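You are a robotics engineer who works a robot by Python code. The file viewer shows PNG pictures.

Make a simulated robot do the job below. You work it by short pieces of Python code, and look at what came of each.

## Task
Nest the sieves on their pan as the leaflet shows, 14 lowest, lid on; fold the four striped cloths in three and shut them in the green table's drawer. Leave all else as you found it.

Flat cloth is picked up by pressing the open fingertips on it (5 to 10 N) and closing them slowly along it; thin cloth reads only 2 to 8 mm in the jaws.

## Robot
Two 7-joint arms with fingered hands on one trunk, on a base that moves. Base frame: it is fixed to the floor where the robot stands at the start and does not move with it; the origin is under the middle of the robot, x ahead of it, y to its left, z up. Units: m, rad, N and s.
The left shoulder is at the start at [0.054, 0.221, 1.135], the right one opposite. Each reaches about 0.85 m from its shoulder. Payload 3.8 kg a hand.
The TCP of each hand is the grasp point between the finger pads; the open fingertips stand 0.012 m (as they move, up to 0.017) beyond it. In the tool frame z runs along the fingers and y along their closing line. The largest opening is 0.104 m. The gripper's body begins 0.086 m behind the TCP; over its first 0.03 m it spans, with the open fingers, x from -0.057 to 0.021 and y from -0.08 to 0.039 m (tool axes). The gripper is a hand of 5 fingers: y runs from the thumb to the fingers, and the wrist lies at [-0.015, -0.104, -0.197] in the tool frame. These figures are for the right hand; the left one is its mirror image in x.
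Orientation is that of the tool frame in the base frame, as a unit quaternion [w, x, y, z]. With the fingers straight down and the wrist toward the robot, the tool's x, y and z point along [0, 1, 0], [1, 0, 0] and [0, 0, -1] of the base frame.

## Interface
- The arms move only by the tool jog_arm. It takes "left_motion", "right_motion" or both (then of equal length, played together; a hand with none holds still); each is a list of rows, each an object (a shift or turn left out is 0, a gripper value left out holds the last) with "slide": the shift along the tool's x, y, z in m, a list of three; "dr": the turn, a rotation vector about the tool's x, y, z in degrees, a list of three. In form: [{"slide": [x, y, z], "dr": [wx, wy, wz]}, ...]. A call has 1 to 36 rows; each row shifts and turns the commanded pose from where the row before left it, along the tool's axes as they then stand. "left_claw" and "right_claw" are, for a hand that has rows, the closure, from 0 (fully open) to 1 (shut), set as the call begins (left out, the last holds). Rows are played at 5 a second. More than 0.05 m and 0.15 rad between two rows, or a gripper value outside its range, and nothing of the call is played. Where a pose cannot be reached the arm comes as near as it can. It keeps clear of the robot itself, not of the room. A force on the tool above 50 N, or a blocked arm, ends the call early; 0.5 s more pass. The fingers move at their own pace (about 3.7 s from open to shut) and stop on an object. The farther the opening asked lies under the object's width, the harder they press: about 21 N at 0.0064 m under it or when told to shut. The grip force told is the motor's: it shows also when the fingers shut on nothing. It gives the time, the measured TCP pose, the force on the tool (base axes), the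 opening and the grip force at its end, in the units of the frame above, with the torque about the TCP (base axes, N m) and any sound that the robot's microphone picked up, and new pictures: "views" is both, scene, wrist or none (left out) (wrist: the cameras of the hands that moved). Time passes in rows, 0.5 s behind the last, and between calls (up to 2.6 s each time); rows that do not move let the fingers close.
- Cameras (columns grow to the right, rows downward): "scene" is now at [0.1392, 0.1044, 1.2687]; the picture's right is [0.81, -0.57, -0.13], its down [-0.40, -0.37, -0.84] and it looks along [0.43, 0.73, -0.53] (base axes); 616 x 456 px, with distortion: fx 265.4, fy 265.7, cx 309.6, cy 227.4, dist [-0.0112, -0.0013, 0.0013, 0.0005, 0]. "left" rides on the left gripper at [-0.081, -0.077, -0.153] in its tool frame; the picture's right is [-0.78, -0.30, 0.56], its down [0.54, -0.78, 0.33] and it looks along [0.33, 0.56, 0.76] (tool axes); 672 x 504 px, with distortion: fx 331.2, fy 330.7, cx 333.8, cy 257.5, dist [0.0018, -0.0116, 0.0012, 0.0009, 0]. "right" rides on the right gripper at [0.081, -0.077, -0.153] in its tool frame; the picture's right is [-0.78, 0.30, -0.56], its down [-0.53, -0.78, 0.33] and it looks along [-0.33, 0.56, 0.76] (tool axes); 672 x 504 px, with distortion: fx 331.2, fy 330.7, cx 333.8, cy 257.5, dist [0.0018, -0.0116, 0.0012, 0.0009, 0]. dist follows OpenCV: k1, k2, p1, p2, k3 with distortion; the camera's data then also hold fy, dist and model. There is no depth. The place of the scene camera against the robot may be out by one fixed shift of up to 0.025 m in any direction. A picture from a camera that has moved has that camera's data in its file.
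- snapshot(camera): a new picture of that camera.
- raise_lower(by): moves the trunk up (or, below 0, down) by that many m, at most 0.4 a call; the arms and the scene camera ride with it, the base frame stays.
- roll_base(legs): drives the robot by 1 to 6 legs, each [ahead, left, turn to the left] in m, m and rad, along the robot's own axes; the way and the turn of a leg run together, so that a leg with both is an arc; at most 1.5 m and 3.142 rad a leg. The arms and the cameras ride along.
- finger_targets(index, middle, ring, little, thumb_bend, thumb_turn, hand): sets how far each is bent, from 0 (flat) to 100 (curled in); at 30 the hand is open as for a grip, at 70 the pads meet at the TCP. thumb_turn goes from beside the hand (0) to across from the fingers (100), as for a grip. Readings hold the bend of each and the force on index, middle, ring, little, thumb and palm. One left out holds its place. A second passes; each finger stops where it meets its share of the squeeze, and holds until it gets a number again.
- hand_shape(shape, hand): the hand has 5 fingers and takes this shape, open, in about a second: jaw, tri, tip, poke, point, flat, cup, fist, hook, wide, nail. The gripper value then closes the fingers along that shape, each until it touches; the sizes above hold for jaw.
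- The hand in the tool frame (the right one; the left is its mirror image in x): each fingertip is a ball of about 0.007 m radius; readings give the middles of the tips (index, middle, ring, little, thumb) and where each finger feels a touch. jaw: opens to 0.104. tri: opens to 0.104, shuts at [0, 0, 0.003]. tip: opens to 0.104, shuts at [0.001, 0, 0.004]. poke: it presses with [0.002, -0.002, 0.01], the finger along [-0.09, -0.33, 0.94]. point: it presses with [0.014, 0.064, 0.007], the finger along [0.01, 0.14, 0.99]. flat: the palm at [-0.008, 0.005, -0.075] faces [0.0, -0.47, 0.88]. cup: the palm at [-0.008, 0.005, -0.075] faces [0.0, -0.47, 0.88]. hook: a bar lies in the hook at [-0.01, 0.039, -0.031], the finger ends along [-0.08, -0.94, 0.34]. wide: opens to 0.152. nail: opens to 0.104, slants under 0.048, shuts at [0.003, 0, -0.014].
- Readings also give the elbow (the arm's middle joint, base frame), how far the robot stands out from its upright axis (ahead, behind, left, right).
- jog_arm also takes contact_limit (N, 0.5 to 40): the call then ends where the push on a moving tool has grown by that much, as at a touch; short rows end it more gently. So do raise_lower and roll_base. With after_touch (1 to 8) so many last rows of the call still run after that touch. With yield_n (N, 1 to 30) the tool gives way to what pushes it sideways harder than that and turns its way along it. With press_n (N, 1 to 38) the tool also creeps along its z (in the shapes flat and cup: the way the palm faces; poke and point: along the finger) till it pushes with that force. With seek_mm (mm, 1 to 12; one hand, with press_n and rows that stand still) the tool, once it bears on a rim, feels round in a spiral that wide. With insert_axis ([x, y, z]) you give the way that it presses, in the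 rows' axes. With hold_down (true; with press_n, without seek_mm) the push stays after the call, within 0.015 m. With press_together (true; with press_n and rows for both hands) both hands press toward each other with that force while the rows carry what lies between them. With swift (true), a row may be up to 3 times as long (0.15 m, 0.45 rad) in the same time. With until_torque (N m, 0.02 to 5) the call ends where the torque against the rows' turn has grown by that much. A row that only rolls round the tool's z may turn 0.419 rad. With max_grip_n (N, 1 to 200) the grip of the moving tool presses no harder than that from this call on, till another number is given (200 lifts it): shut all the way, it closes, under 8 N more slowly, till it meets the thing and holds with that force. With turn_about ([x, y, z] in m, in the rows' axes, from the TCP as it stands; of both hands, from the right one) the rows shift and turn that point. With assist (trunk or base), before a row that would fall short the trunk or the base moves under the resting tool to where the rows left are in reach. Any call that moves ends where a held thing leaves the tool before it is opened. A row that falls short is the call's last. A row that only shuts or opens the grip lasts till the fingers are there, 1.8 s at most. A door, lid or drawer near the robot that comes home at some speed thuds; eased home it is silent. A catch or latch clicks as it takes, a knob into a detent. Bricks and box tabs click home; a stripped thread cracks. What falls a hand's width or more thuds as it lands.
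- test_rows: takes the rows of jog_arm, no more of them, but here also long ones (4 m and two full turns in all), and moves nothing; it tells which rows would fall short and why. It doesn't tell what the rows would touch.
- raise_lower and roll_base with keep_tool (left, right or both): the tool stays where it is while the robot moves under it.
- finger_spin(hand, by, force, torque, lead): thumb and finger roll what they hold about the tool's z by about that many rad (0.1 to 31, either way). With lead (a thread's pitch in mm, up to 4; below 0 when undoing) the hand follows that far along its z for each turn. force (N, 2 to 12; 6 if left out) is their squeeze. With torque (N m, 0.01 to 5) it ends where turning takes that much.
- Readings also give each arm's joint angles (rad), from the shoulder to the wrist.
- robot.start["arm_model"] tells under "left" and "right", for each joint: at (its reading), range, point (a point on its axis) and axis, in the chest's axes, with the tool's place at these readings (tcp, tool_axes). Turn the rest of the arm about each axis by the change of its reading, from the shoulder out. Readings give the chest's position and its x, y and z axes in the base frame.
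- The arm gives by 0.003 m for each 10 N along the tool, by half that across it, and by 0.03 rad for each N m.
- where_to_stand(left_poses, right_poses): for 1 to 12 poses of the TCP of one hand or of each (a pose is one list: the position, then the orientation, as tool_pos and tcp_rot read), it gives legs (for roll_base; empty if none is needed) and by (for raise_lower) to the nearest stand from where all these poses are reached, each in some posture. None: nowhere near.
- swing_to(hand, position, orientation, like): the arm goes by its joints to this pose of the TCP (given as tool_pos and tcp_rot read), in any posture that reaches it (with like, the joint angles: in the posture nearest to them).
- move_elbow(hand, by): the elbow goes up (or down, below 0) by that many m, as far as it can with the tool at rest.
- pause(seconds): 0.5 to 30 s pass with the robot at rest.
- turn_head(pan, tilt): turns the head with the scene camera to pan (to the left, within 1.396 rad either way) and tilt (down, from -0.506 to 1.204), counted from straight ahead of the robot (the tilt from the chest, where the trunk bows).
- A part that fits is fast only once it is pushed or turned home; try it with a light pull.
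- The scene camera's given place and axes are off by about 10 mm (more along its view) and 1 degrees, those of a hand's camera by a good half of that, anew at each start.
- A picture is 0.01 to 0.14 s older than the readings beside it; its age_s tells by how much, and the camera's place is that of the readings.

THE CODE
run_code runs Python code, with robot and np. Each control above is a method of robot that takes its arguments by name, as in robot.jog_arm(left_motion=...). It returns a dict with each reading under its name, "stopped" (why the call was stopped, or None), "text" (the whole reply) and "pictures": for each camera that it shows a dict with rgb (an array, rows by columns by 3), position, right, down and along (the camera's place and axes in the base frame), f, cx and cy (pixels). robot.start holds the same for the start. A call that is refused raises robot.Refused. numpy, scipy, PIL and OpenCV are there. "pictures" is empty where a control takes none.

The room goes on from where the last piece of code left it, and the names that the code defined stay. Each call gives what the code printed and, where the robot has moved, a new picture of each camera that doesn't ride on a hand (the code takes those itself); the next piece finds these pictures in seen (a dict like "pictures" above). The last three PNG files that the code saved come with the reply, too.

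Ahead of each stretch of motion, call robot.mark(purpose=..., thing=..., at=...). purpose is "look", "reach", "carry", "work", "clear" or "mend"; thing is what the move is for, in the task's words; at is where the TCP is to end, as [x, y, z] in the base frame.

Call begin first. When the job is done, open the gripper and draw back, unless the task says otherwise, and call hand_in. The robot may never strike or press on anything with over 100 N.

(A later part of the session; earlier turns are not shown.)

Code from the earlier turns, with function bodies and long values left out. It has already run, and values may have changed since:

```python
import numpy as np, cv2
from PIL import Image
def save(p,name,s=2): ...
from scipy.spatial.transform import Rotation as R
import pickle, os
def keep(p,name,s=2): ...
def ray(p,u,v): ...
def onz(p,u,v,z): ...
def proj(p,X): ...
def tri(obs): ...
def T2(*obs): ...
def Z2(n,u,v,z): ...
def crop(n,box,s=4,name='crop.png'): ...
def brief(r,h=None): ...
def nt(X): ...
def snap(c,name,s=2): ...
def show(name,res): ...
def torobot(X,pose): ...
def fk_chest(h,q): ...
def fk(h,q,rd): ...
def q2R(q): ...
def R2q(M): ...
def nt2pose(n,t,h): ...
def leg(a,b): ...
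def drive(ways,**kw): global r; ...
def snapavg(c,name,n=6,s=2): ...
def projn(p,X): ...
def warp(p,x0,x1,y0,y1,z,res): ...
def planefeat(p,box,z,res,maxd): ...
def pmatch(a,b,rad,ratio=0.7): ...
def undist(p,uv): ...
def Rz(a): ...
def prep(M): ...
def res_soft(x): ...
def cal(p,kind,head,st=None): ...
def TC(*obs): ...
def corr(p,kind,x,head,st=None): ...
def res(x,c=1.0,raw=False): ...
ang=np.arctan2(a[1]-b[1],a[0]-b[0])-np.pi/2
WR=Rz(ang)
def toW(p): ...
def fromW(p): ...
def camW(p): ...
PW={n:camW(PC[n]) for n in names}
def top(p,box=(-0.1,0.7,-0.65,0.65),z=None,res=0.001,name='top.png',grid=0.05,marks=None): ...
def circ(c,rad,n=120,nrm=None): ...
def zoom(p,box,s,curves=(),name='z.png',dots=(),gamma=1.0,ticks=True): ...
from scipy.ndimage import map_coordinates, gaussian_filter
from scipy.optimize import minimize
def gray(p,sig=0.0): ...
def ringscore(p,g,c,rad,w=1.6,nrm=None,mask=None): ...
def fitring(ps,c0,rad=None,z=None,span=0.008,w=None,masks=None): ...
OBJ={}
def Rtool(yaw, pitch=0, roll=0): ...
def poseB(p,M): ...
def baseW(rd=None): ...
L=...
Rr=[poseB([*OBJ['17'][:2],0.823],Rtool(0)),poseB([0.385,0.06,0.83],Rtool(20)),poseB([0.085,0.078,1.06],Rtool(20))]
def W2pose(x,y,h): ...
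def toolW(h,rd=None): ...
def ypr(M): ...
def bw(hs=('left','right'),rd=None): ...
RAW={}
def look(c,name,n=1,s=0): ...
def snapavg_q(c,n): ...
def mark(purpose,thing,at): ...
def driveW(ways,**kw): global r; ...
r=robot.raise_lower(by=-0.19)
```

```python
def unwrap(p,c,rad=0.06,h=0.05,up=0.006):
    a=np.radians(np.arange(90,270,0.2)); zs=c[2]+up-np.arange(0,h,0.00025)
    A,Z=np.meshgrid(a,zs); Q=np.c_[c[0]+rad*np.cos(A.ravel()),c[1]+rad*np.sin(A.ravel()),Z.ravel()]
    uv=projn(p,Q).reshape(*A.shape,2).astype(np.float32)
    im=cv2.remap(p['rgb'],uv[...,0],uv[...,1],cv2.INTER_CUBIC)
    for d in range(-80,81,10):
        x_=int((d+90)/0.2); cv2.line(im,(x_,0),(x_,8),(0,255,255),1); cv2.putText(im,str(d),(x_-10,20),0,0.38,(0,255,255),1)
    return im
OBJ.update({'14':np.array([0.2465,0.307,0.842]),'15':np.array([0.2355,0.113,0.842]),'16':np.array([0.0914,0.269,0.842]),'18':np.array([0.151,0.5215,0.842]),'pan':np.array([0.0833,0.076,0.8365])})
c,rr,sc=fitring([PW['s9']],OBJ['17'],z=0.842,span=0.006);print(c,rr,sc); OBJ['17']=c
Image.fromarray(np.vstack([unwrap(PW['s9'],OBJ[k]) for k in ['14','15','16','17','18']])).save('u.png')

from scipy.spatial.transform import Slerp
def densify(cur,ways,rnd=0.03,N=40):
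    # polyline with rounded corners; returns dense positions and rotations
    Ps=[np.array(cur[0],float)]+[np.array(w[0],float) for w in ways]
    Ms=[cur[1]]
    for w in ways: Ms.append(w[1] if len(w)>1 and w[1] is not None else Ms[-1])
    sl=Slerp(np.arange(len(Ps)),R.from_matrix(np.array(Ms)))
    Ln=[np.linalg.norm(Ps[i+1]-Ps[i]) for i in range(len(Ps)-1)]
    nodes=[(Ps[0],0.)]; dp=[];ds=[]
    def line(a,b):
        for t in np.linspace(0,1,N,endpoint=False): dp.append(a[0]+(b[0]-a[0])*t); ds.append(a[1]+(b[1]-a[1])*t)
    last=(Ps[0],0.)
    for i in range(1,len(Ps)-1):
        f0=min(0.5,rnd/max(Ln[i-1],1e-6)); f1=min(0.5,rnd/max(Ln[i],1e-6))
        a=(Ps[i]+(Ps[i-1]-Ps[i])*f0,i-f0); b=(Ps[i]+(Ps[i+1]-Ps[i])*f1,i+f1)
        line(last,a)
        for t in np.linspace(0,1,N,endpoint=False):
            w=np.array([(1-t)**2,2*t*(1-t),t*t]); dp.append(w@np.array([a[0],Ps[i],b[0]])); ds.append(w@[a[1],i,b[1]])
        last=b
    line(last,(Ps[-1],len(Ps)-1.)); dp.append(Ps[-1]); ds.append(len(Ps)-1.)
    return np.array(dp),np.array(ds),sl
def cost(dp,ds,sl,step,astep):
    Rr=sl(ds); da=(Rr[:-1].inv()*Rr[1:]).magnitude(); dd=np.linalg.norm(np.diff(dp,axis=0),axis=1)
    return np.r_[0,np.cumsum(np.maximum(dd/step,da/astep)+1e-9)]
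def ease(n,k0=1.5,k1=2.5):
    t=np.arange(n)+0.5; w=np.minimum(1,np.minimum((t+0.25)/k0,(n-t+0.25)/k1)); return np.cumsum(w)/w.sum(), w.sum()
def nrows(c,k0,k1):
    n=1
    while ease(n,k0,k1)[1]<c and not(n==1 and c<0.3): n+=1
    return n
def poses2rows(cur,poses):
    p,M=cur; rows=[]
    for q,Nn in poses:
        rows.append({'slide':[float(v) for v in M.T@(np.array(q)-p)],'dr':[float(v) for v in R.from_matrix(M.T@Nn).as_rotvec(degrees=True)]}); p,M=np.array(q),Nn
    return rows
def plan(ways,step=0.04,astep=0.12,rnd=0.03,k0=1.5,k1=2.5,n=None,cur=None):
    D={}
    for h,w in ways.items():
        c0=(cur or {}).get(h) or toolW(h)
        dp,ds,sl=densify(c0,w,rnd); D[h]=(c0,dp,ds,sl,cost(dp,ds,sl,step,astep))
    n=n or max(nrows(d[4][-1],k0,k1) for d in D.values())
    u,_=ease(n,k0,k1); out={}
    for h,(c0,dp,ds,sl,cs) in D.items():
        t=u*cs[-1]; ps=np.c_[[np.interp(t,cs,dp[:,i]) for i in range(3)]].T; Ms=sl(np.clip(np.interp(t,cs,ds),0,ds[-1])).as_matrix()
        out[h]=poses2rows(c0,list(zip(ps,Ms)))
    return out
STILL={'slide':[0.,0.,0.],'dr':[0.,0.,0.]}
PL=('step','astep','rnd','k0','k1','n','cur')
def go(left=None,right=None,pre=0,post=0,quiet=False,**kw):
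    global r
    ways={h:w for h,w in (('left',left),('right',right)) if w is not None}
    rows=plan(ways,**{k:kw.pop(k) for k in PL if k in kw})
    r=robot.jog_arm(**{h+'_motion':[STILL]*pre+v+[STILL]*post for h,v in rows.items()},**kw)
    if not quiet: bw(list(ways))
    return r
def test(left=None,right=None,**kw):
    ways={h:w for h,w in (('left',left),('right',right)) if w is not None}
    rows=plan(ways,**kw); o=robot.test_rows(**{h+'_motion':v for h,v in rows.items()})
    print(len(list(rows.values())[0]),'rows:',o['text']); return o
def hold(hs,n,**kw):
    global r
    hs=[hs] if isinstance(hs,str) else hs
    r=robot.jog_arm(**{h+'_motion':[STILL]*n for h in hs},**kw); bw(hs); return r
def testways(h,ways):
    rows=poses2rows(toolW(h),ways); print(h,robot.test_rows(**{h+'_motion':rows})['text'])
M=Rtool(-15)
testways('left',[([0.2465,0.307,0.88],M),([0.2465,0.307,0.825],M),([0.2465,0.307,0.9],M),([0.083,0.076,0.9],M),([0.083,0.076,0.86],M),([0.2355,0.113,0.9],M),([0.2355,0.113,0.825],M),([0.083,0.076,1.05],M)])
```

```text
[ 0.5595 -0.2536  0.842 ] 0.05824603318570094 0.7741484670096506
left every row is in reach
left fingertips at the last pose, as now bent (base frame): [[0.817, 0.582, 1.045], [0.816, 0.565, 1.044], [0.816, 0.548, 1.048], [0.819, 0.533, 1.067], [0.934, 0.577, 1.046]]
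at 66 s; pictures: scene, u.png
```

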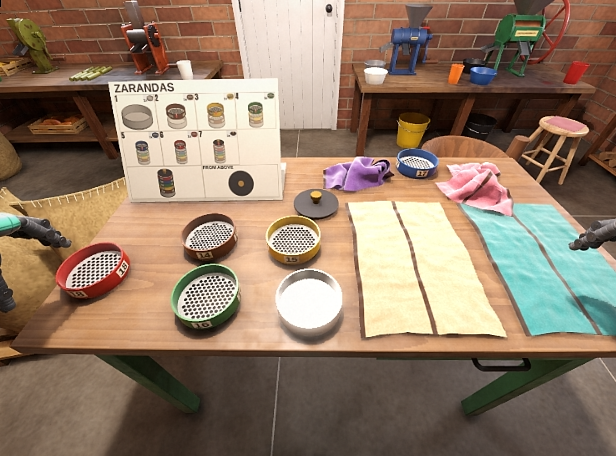

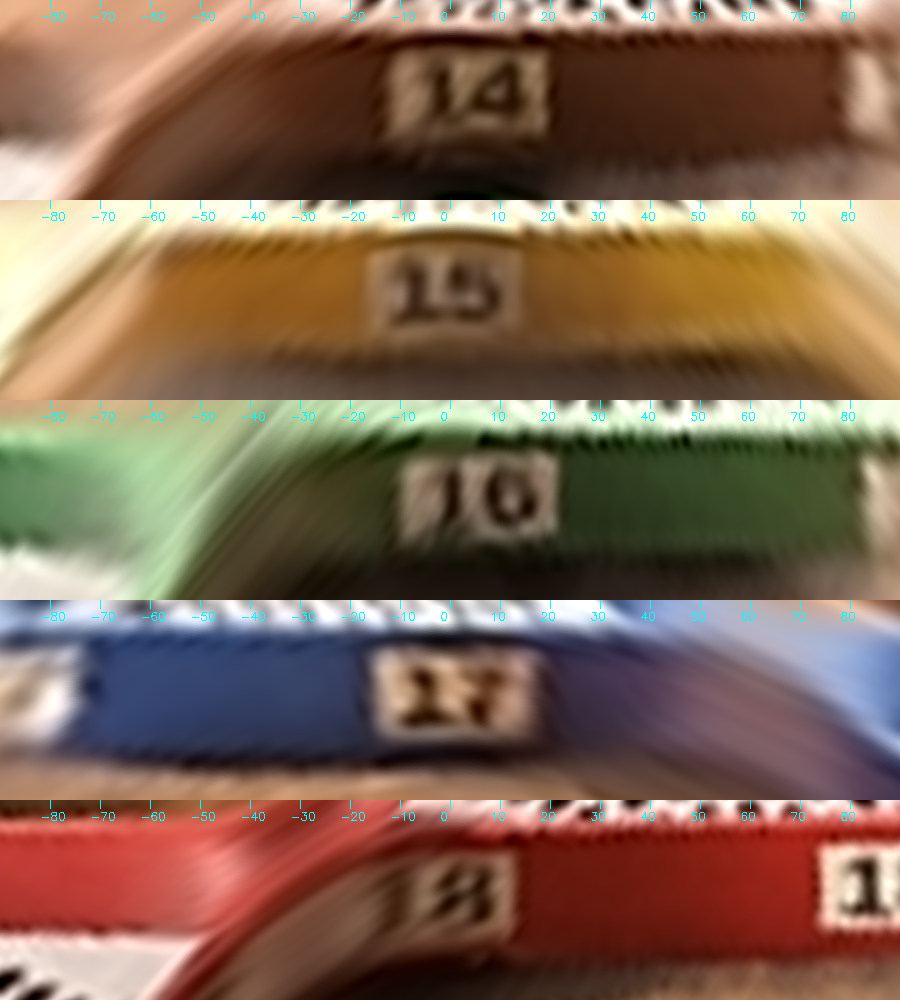

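```python
LAB={'14':4,'15':-1,'16':6,'17':1,'18':-2}
M=Rtool(-15)
def gripxy(k,M,h='left'): 
    return OBJ[k][:2]-(M@np.array([0.003 if h=='left' else -0.003,0,0]))[:2]
g=gripxy('14',M)
mark('reach','sieve 14',[*g,0.826])
r=robot.hand_shape(shape='wide',hand='left'); print(r['left_fingertips'],r['left_finger_gap'])
go(left=[([0.17,0.39,0.92],Rtool(-8)),([*g,0.885],M)],left_claw=0.06,rnd=0.08)
print(r['left_fingertips'])
look('left','l6',4,2); look('scene','s10',2,2)
c,rr,sc=fitring([PW['l6']],OBJ['14'],z=0.842,span=0.005);print(c,rr,sc)
zoom(PW['l6'],(0,0,672,504),2,[circ(OBJ[k],0.0588) for k in ['14','15','16','pan']]+[circ(c,rr)],name='l6.png');
```

```text
[[-0.0064, 0.083, -0.0132], [0.0107, 0.0812, -0.0133], [0.0277, 0.0787, -0.0139], [0.045, 0.0745, -0.0329], [0.0003, -0.0829, -0.0148]] 0.1506
t 69.4 stopped None base [-0.3308  0.0564  0.0032] chest [-0.3186  0.0558  1.151 ] pitch 0.143
  left [0.2461 0.3045 0.8844] ypr [-15.1   0.    0.3] F [ 0.2  0.4 -0.2] T [-0.06  0.02 -0.03] gap 0.1425 grip 0.0 [0.0, 0.0, 0.0, 0.1, 0.0, 0.0] q [0.679, 0.684, -0.346, 1.775, 0.745, -1.374, 0.161]
  >> left joints allow a turn about the tool's z of: [2.094, -1.396]
[[-0.0062, 0.0768, -0.0105], [0.0108, 0.0795, -0.0086], [0.0277, 0.0787, -0.0139], [0.0446, 0.0733, -0.0323], [0.0003, -0.0796, -0.0112]]
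[0.2478 0.3072 0.842 ] 0.060346890831478144 0.7227003252803075
at 69 s; pictures: scene, s10.png, l6.png
```

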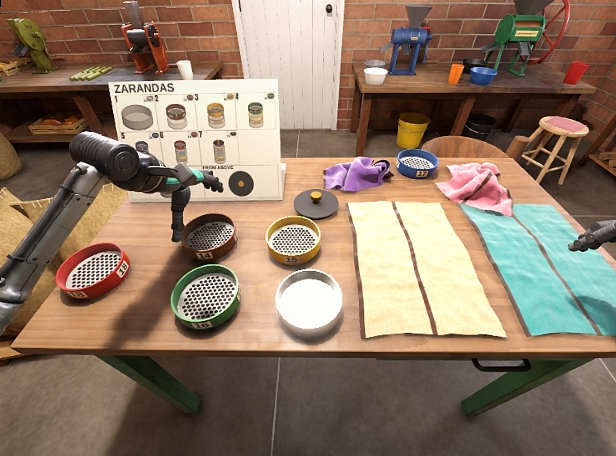

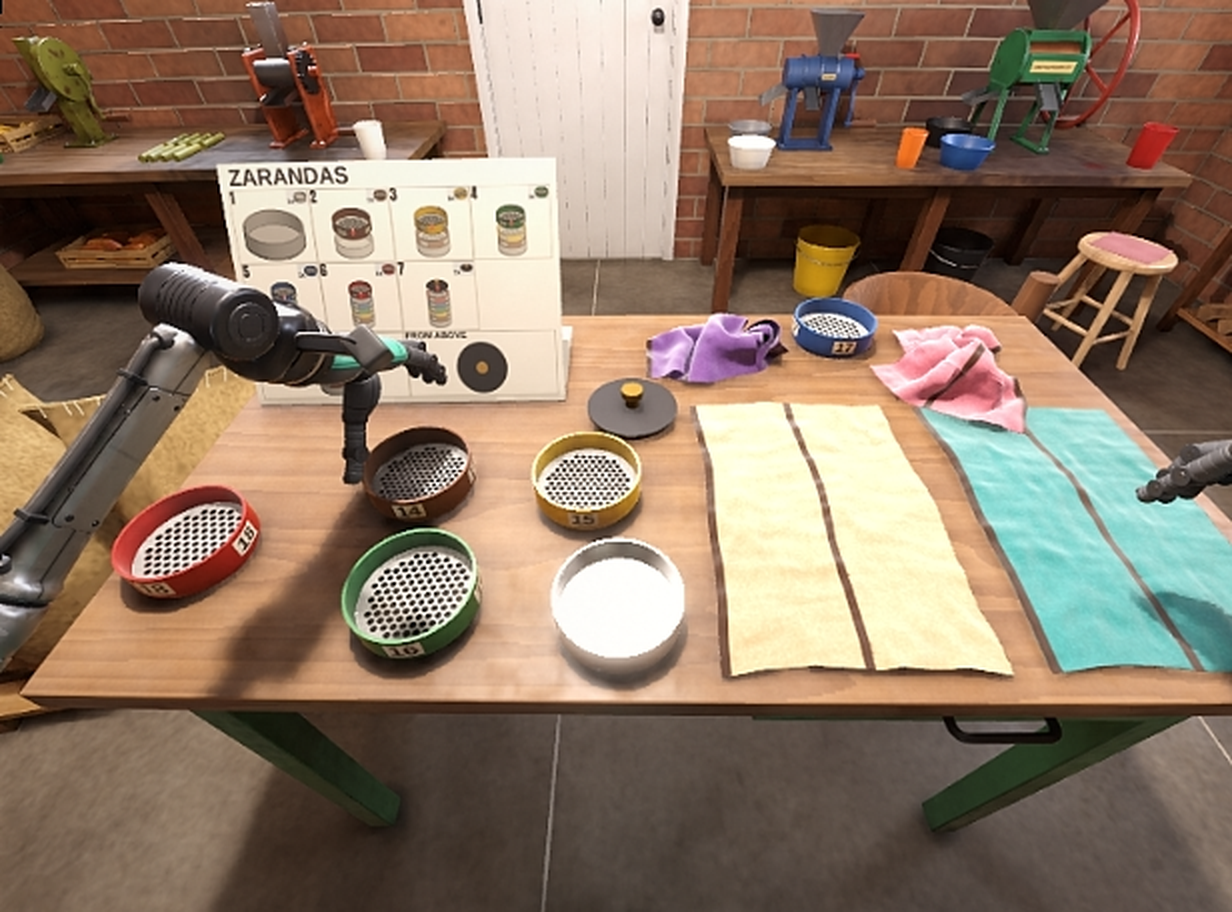

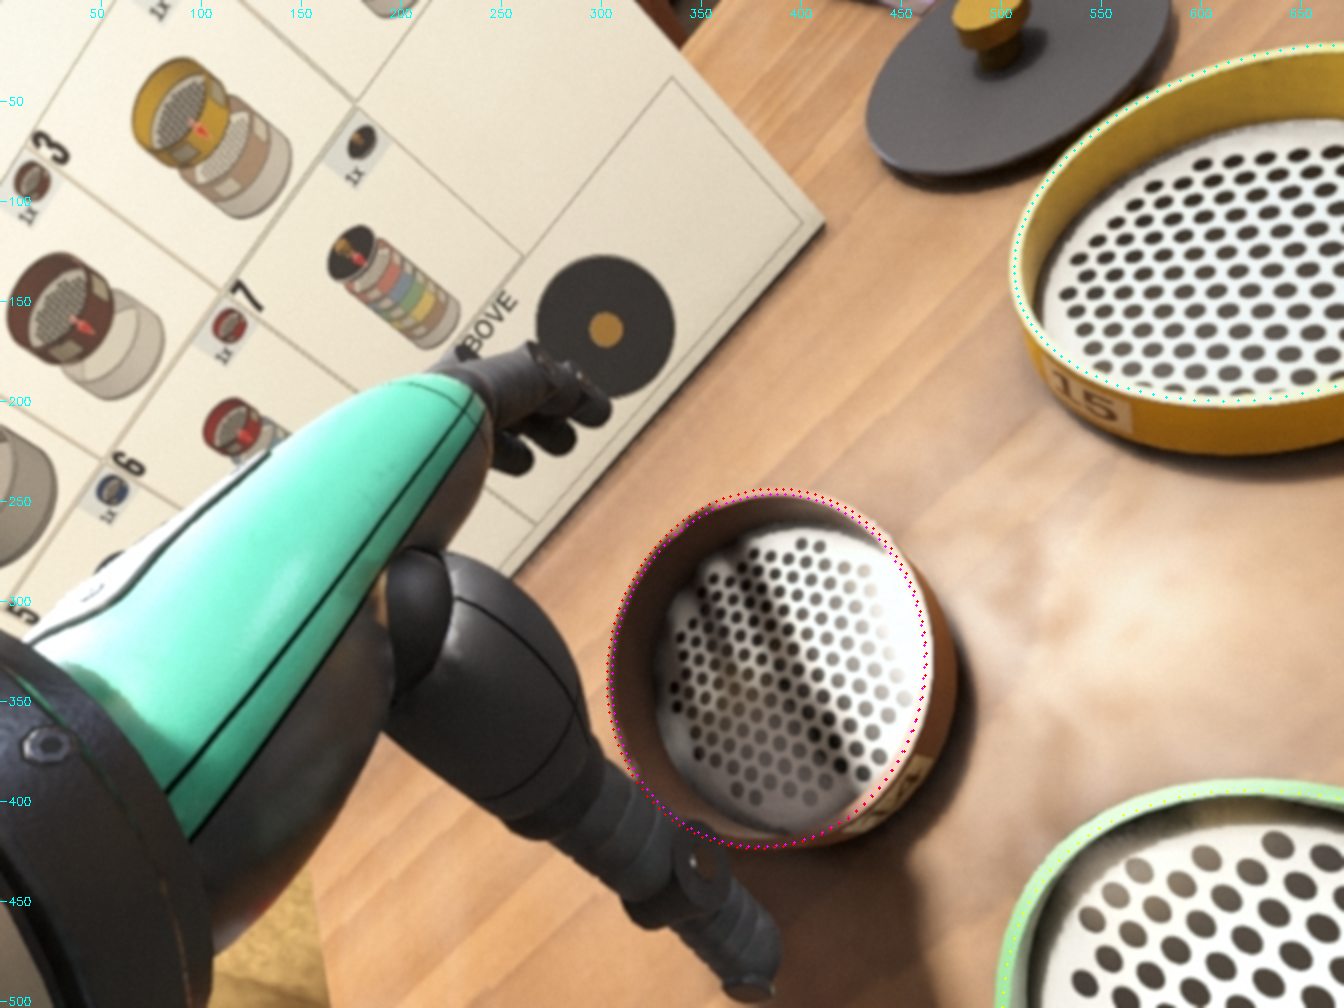

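```python
OBJ['14']=np.array([0.2468,0.3072,0.842]); g=gripxy('14',M)
mark('reach','sieve 14',[*g,0.826])
go(left=[([*g,0.826],M)],step=0.025)
hold('left',5,left_claw=0.32,max_grip_n=12)
print(r['left_fingertips'],r['left_bend'])
look('left','l7',2,2);
```

```text
t 70.7 stopped None base [-0.3308  0.0564  0.0032] chest [-0.3186  0.0557  1.151 ] pitch 0.143
  left [0.2459 0.304  0.826 ] ypr [-15.    0.1  -0.2] F [ 0.2  0.5 -0.1] T [-0.06  0.03 -0.03] gap 0.1425 grip 0.1 [0.0, 0.0, 0.0, 0.0, 0.0, 0.1] q [0.585, 0.667, -0.363, 1.717, 0.705, -1.236, 0.133]
  >> left joints allow a turn about the tool's z of: [1.92, -2.793]
t 72.7 stopped None base [-0.3308  0.0564  0.0032] chest [-0.3189  0.0557  1.151 ] pitch 0.142
  left [0.2451 0.304  0.8264] ypr [-15.    0.4  -0.2] F [-0.4  0.3  1.9] T [-0.09 -0.12 -0.02] gap 0.1153 grip 12.2 [10.3, 2.5, 0.0, 0.1, 13.2, 0.0] q [0.578, 0.668, -0.36, 1.724, 0.703, -1.23, 0.134]
  >> left_mean force: [-0.06, -0.31, 1.15]
  >> left_touch: [[-0.0056, 0.0568, -0.009], [0.0099, 0.0539, 0.0017], -, -, [0.0004, -0.0632, -0.0111]]
  >> right_mean force: [0.25, -0.04, 0.06]
  >> left joints allow a turn about the tool's z of: [1.92, -2.793]
[[-0.0061, 0.0628, -0.0002], [0.0112, 0.0594, 0.003], [0.0272, 0.0557, 0.001], [0.0431, 0.053, -0.0173], [-0.0011, -0.0697, -0.0037]] [28.0, 30.0, 33.0, 34.0, 0.0, 96.0]
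at 73 s; pictures: scene, l7.png
```

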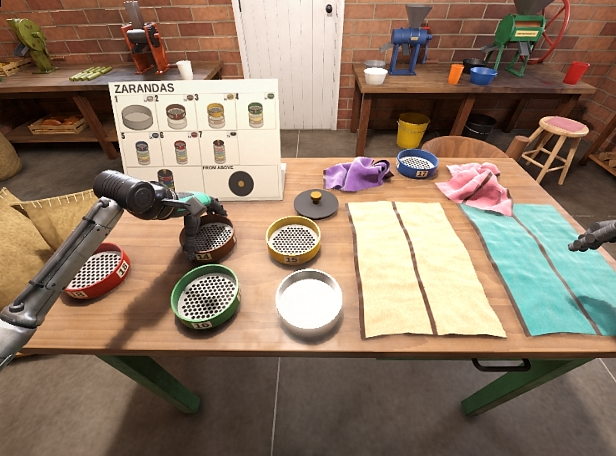

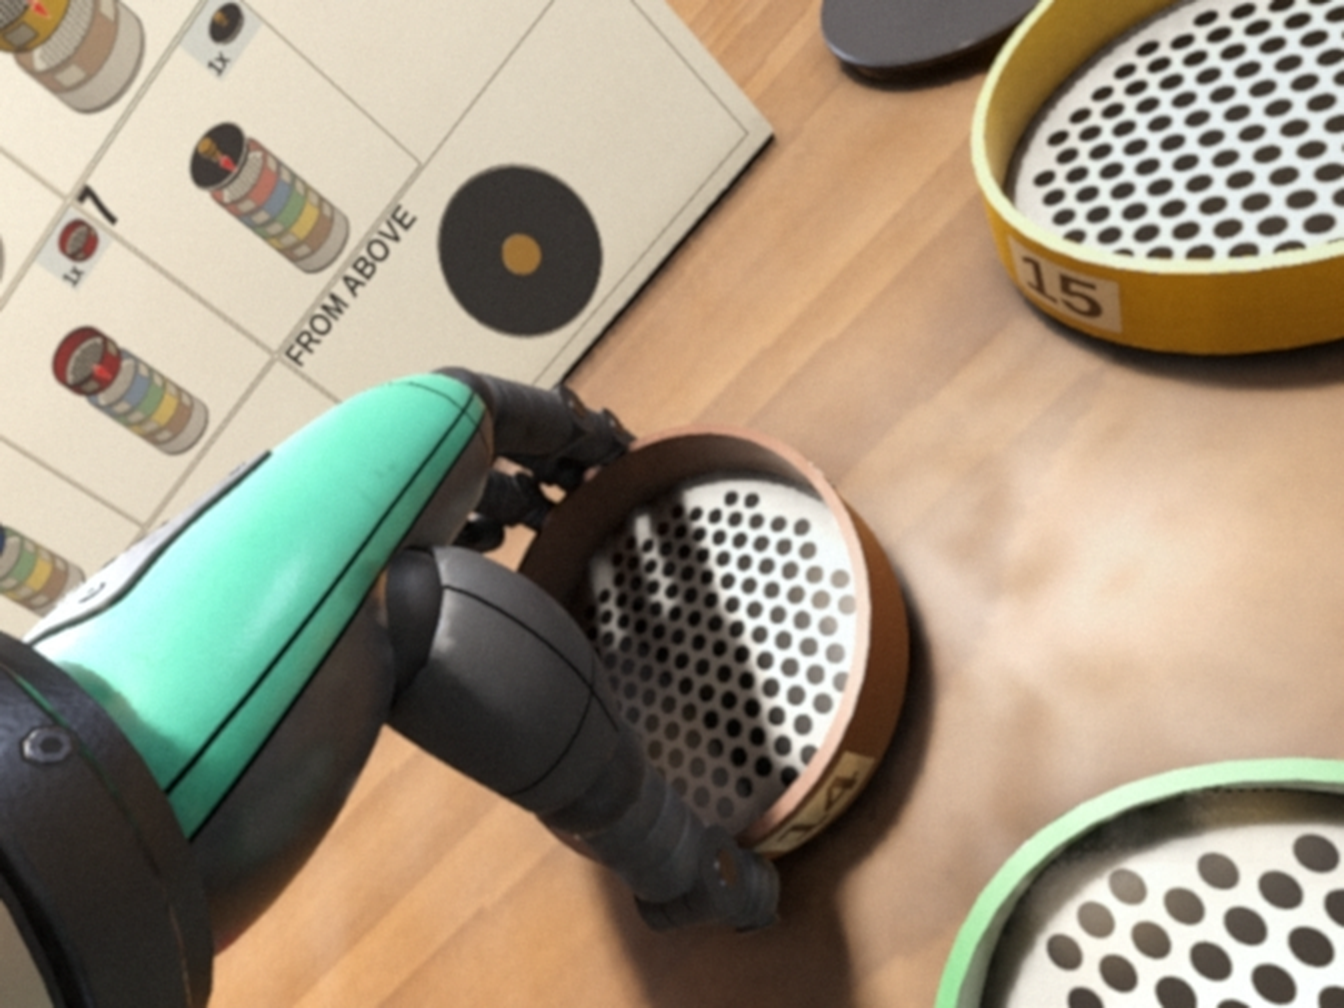

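```python
Mp=Rtool(-19)
p0,_=toolW('left')
tgt=OBJ['pan'][:2]-(Mp@np.array([0.003,-0.003,0]))[:2]
mark('carry','sieve 14',[*tgt,0.852])
go(left=[([*p0[:2],0.90],M),([*tgt,0.90],Mp),([*tgt,0.878],Mp)],left_claw=0.45,pre=2,step=0.035,rnd=0.035)
print(r['left_fingertips'])
look('left','l8',4,2); look('scene','s11',4,0); zoom(PW['s11'],(220,170,400,350),5,name='z1.png');
```

```text
t 76.0 stopped None base [-0.3308  0.0564  0.0032] chest [-0.3185  0.0559  1.151 ] pitch 0.143
  left [0.0868 0.072  0.878 ] ypr [-19.   -0.4  -0.4] F [ 0.3  0.2 -1.5] T [-0.03  0.03 -0.02] gap 0.1153 grip 11.3 [11.0, 2.9, 0.0, 0.0, 14.2, 0.1] q [0.616, 0.405, -0.798, 2.248, 0.305, -1.691, 0.67]
  >> left_touch: [[-0.0057, 0.0564, -0.0075], [0.0094, 0.0539, 0.003], -, -, [-0.0004, -0.0627, -0.0123]]
  >> left joints allow a turn about the tool's z of: [4.014, -0.524]
[[-0.0056, 0.0635, 0.0015], [0.0113, 0.059, 0.0032], [0.0272, 0.0557, 0.001], [0.0431, 0.053, -0.0173], [-0.0011, -0.0697, -0.0037]]
at 76 s; pictures: scene, l8.png, z1.png
```

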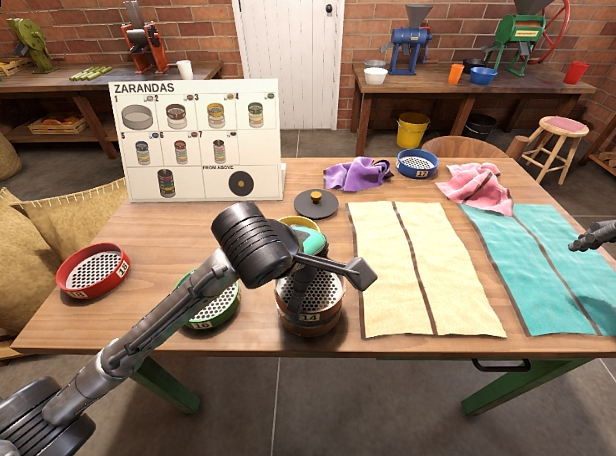

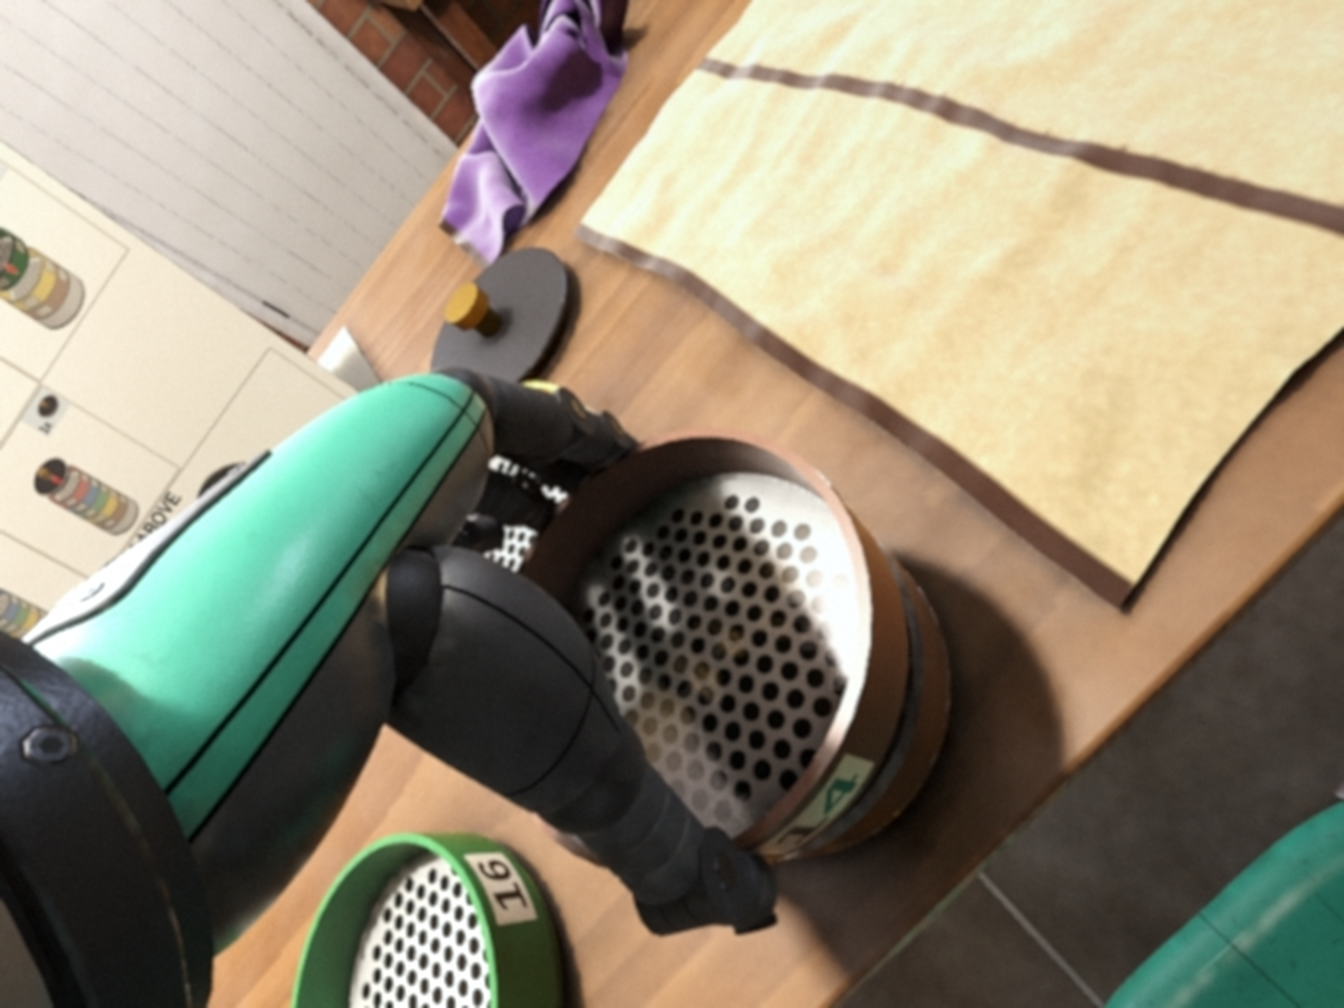

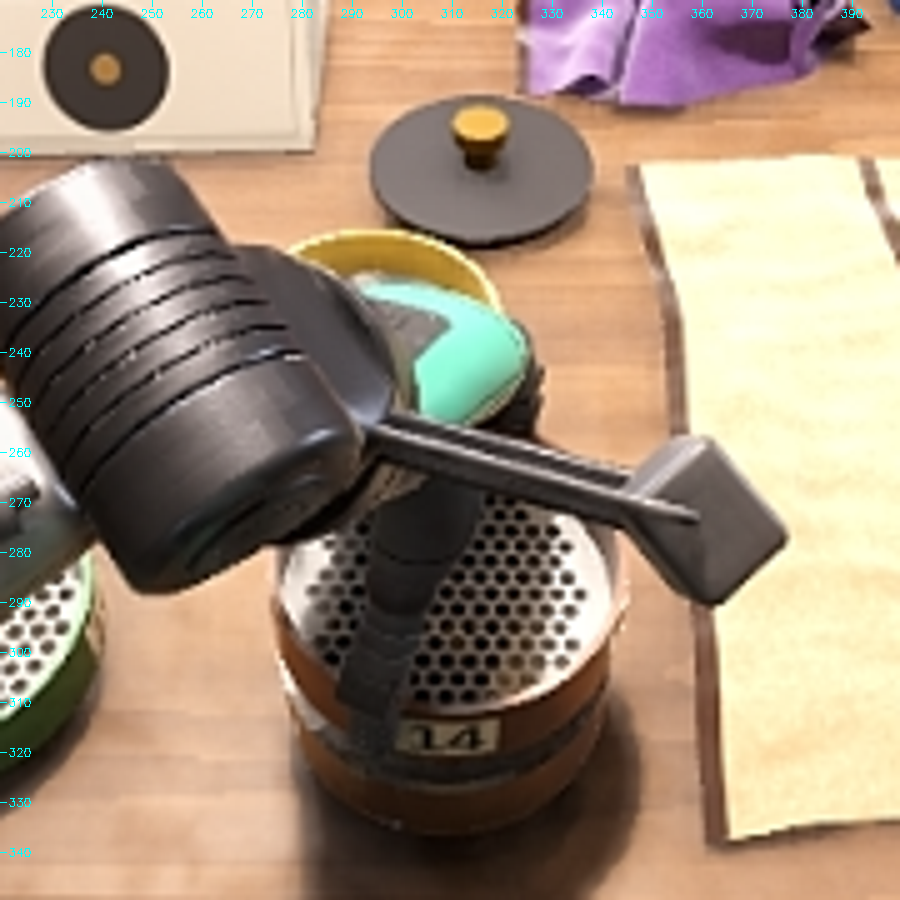

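```python
def edgemap(p,sig=0.8):
    a=np.log(p['rgb'].astype(float)+30)
    gx=np.stack([gaussian_filter(a[...,i],sig,order=(0,1)) for i in range(3)],-1); gy=np.stack([gaussian_filter(a[...,i],sig,order=(1,0)) for i in range(3)],-1)
    return gx,gy
def arc(c,rad,a0=0,a1=360,dz=0,tilt=(0,0),n=None):
    n=n or int((a1-a0)/2)+1; a=np.radians(np.linspace(a0,a1,n))
    return np.c_[rad*np.cos(a),rad*np.sin(a),np.full(n,dz)]@R.from_rotvec([tilt[0],tilt[1],0]).as_matrix().T+np.array(c)
def escore(p,E,C,mask=None,k=14):
    uv=projn(p,C); t=np.gradient(uv,axis=0); t/=np.linalg.norm(t,axis=1,keepdims=True)+1e-9
    co=[uv[:,1],uv[:,0]]
    g=np.stack([-t[:,1]*map_coordinates(E[0][...,i],co,order=1)+t[:,0]*map_coordinates(E[1][...,i],co,order=1) for i in range(3)],1)
    v=np.tanh(np.linalg.norm(g,axis=1)/1.73*k)
    if mask is not None: v=v*map_coordinates(mask.astype(float),co,order=0)
    return v.sum()
def fitedges(views,c0,free=(0,1,2),span=0.003,tilt0=(0,0)):
    # views: [(pic, [(rad,a0,a1,dz),...])]
    Es=[edgemap(p) for p,_ in views]; x0=np.r_[c0,tilt0]; free=list(free); sc=np.array([1,1,1,12,12.])[free]
    def full(y): x=x0.copy(); x[free]+=y*sc; return x
    def f(y):
        x=full(y); return -sum(escore(p,E,arc(x[:3],ra,a0,a1,dz,x[3:])) for (p,arcs),E in zip(views,Es) for ra,a0,a1,dz in arcs)
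    rs=np.random.RandomState(0); st=sorted([(f(y),i,y) for i,y in enumerate(np.r_[np.zeros((1,len(free))),rs.uniform(-span,span,(250,len(free)))])])[:4]
    b=min((minimize(f,y,method='Nelder-Mead',options=dict(initial_simplex=y+np.r_[np.zeros((1,len(free))),np.eye(len(free))*0.0008],xatol=2e-5,fatol=1e-3)) for _,_,y in st),key=lambda s:s.fun)
    tot=sum(int((a1-a0)/2)+1 for _,arcs in views for _,a0,a1,_ in arcs)
    return full(b.x),-b.fun/tot
# sieve dimensions from l7 (sieve 15 close by) and l6
for ro in [0.0595,0.06,0.0605]:
  for ri in [0.0565,0.057,0.0575]:
    print(ro,ri,fitedges([(PW['l6'],[(ro,0,360,0),(ri,0,360,0)])],OBJ['14'],span=0.0015))
pt,Mt=toolW('left'); c=pt+Mt@np.array([0.003,-0.003,-0.0155])
zoom(PW['l8'],(250,195,500,450),4,[arc(c,0.06),arc(c,0.06,dz=-0.03),arc(OBJ['pan'],0.06),arc(OBJ['pan'],0.06,dz=-0.0345)],name='z1.png',gamma=0.7)
zoom(PW['l7'],(470,0,672,200),5,[arc(OBJ['15'],0.06),arc(OBJ['15'],0.057),arc(OBJ['15'],0.06,dz=-0.03),arc(OBJ['15'],0.057,dz=-0.027)],name='z2.png');
```

```text
0.0595 0.0565 (array([0.245 , 0.305 , 0.8463, 0.    , 0.    ]), np.float64(0.7498726840632196))
0.0595 0.057 (array([0.2455, 0.3053, 0.8457, 0.    , 0.    ]), np.float64(0.7474971039034635))
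0.0595 0.0575 (array([0.2458, 0.3055, 0.8448, 0.    , 0.    ]), np.float64(0.7252128432465069))
0.06 0.0565 (array([0.2456, 0.3054, 0.8452, 0.    , 0.    ]), np.float64(0.739346360093081))
0.06 0.057 (array([0.2459, 0.3055, 0.8446, 0.    , 0.    ]), np.float64(0.7501077926170818))
0.06 0.0575 (array([0.2463, 0.3057, 0.844 , 0.    , 0.    ]), np.float64(0.7470232707598172))
0.0605 0.0565 (array([0.2462, 0.3058, 0.844 , 0.    , 0.    ]), np.float64(0.7164188834121704))
0.0605 0.057 (array([0.2465, 0.3058, 0.8434, 0.    , 0.    ]), np.float64(0.7402548979722808))
0.0605 0.0575 (array([0.2468, 0.306 , 0.843 , 0.    , 0.    ]), np.float64(0.7502875180638369))
at 76 s; pictures: z1.png, z2.png
```

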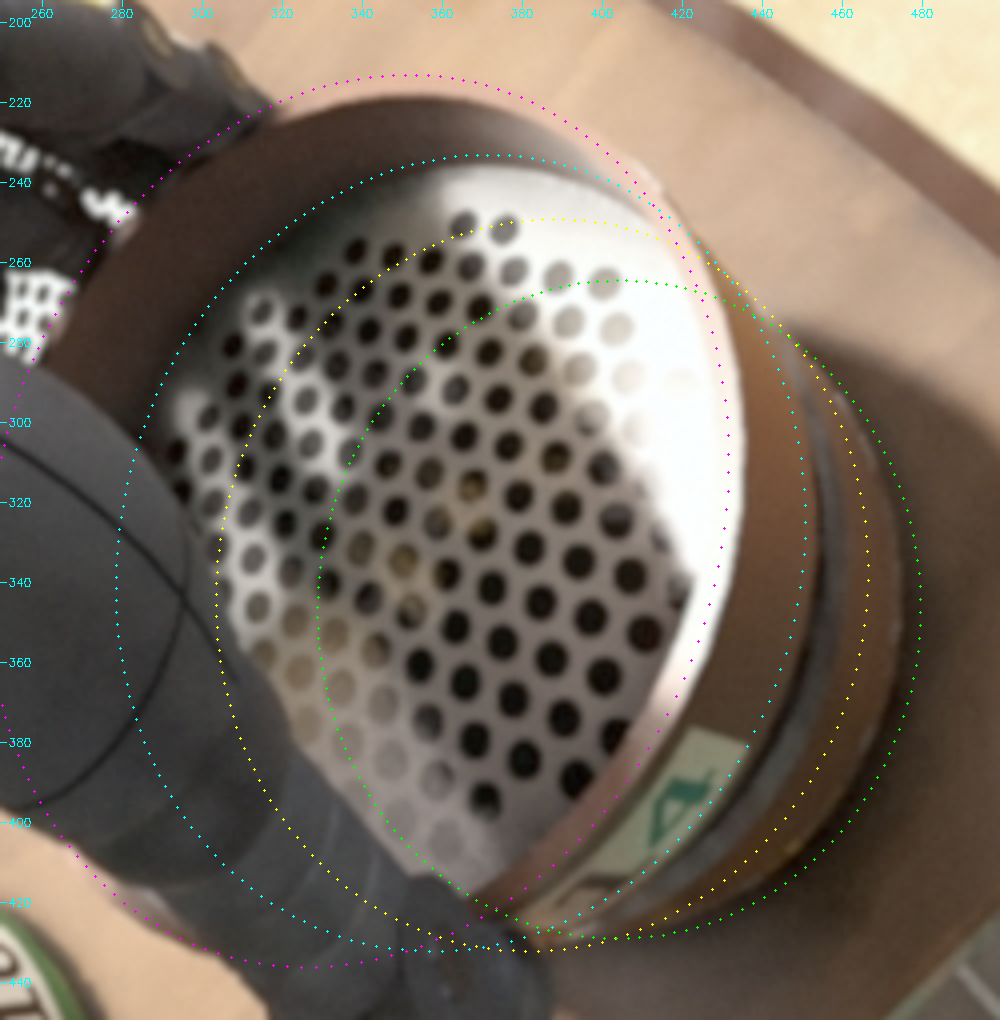

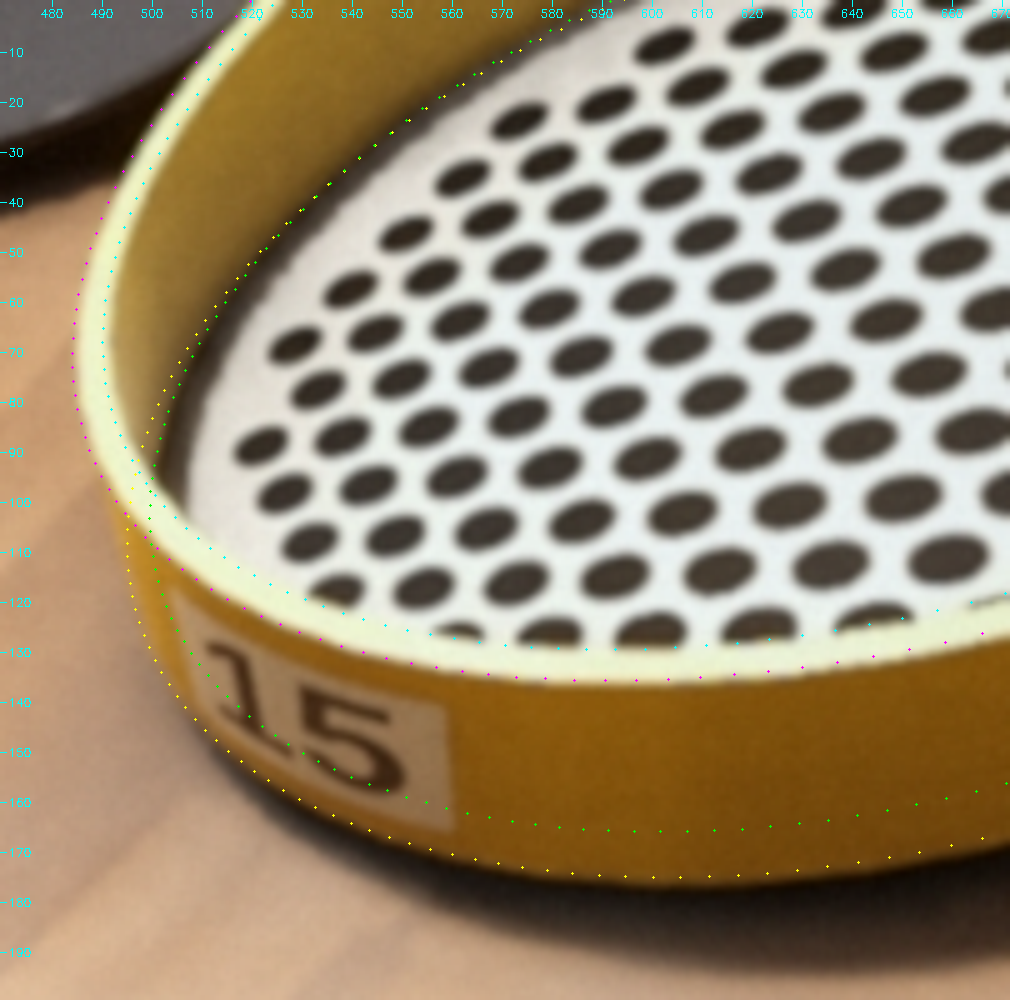

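```python
A_l=[(0.057,-190,10,0),(0.06,-190,10,0),(0.06,-175,-85,-0.0305)]
x,sc=fitedges([(PW['l8'],A_l)],c); print('held',x,sc,'tool',Mt.T@(x[:3]-pt))
x2,sc=fitedges([(PW['l8'],A_l)],x[:3],free=(0,1,2,3,4),span=0.0015); print('held tilt',x2,sc,np.degrees(x2[3:]))
p7,M7=toolW('left',RAW['l7'][2]); x7,sc=fitedges([(PW['l7'],A_l)],OBJ['14']); print('on table',x7,sc,'tool',M7.T@(x7[:3]-p7))
for h in [0.03,0.033]:
    xp,sc=fitedges([(PW['l8'],[(0.06,-170,-85,0),(0.057,-170,-85,0),(0.06,-170,-85,-h)])],[*OBJ['pan'][:2],0.804+h],free=(0,1)); print('pan',xp,sc)
xs,sc=fitedges([(PW['s9'],[(0.06,0,360,0),(0.057,-100,100,0)])],OBJ['pan']);print('pan scene',xs,sc)
xs,sc=fitedges([(PW['s9'],[(0.06,0,360,0),(0.057,-100,100,0)]),(PW['l4'],[(0.06,-20,200,0),(0.057,-20,100,0)])],OBJ['pan']);print('pan scene+l4',xs,sc)
zoom(PW['l8'],(330,250,500,450),5,[arc(x2[:3],0.06,tilt=x2[3:]),arc(x2[:3],0.06,dz=-0.0305,tilt=x2[3:]),arc(xp[:3],0.06,-190,-60),arc(xp[:3],0.06,-190,-60,dz=-h),arc(xp[:3],0.057,-190,-60)],name='z1.png',gamma=0.6)
zoom(PW['l8'],(330,250,500,450),5,name='z2.png',gamma=0.6)
zoom(PW['s9'],(265,260,355,345),10,[arc(xs[:3],0.06),arc(xs[:3],0.06,dz=0.803-xs[2])],name='z3.png',gamma=1.5);
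```

```text
held [0.0846 0.0749 0.893  0.     0.    ] 0.6794780104892525 tool [ 0.0019 -0.0031 -0.015 ]
held tilt [0.0838 0.0746 0.8951 0.0355 0.0204] 0.7017294909819042 [2.0351 1.1701]
on table [0.2421 0.3063 0.8432 0.     0.    ] 0.7643527517254142 tool [ 0.0014 -0.0033 -0.0168]
pan [0.0867 0.0765 0.834  0.     0.    ] 0.693410177039731
pan [0.0863 0.0763 0.837  0.     0.    ] 0.7351849103897415
pan scene [0.0796 0.0746 0.8396 0.     0.    ] 0.8199097110963111
pan scene+l4 [0.084  0.0756 0.8328 0.     0.    ] 0.8100429269628165
at 76 s; pictures: z1.png, z2.png, z3.png
```

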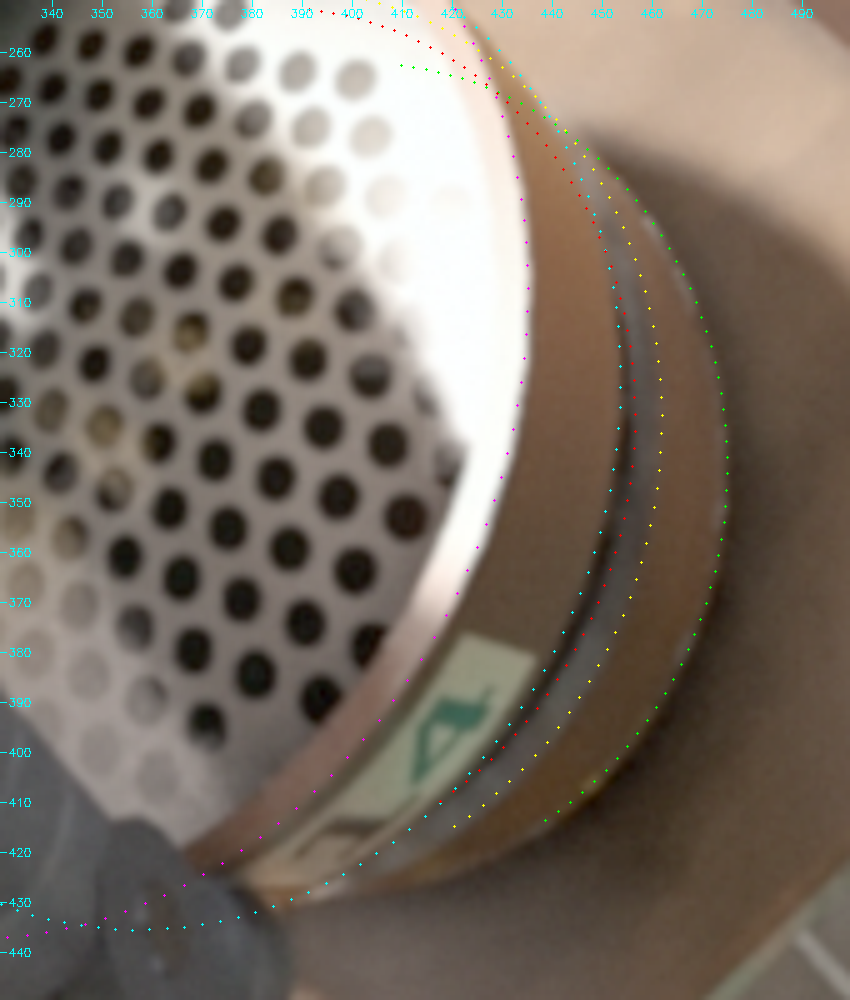

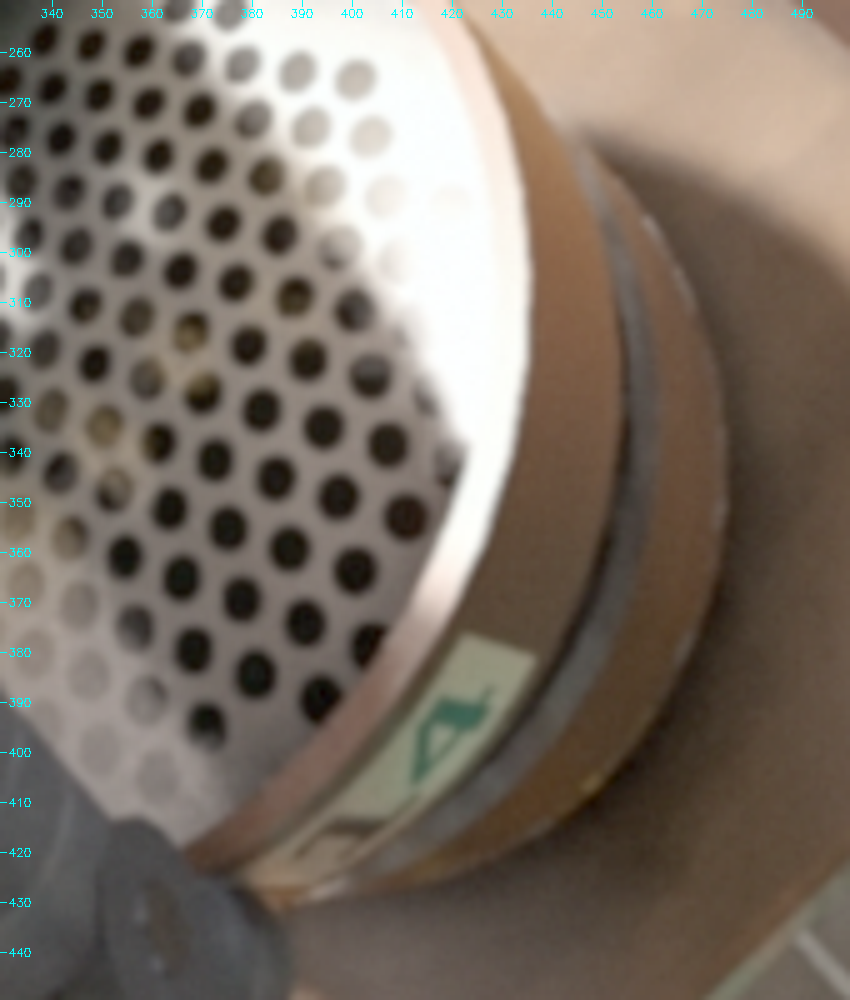

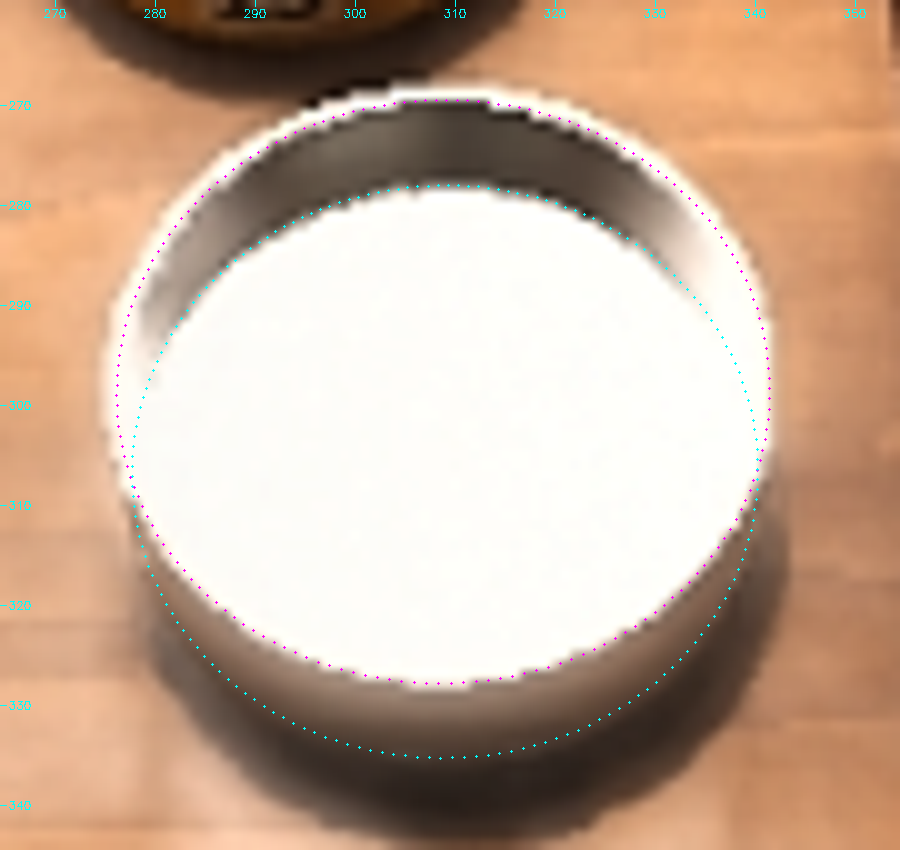

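```python
pt,Mt=toolW('left'); q=pt[:2]+[0.0015,0.001]
mark('carry','sieve 14',[*q,0.85])
go(left=[([*q,0.866],Mp),([*q,0.844],Mp)],step=0.004,astep=0.02,rnd=0.003,contact_limit=5,k0=1,k1=1)
look('left','l9',3,0); look('scene','s12',3,0)
pt,Mt=toolW('left'); x,sc=fitedges([(PW['l9'],A_l)],pt+Mt@np.array([0.0019,-0.003,-0.015]),free=(0,1,2)); print('held',x,sc,'tool',Mt.T@(x[:3]-pt))
zoom(PW['l9'],(250,195,500,450),4,name='z1.png',gamma=0.7); zoom(PW['s12'],(260,250,360,350),8,name='z2.png',gamma=0.7);
```

```text
t 78.3 stopped stopped in row 9 (left hand): the force on the tool changed by as much as was asked; the commanded pose now lies on the row's line, as far along as the tool got base [-0.3308  0.0564  0.0032] chest [-0.3187  0.0558  1.1509] pitch 0.143
  left [0.0882 0.0724 0.8557] ypr [-19.    0.2   0.3] F [-0.1  0.8  0.6] T [-0.11 -0.07 -0.03] gap 0.1149 grip 12.2 [11.5, 3.6, 0.0, 0.1, 15.5, 0.0] q [0.574, 0.429, -0.824, 2.227, 0.26, -1.62, 0.67]
  >> left_touch: [[-0.0064, 0.0562, -0.0083], [0.01, 0.0533, 0.0022], -, -, [0.0001, -0.0631, -0.0121]]
  >> left joints allow a turn about the tool's z of: [4.014, -0.873]
  >> stopped in row 9 (left hand): the force on the tool changed by as much as was asked; the commanded pose now lies on the row's line, as far along as the tool got
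held [0.0852 0.0754 0.8723 0.     0.    ] 0.6460286602673984 tool [ 0.0019 -0.0037 -0.0167]
at 78 s; pictures: scene, z1.png, z2.png
```

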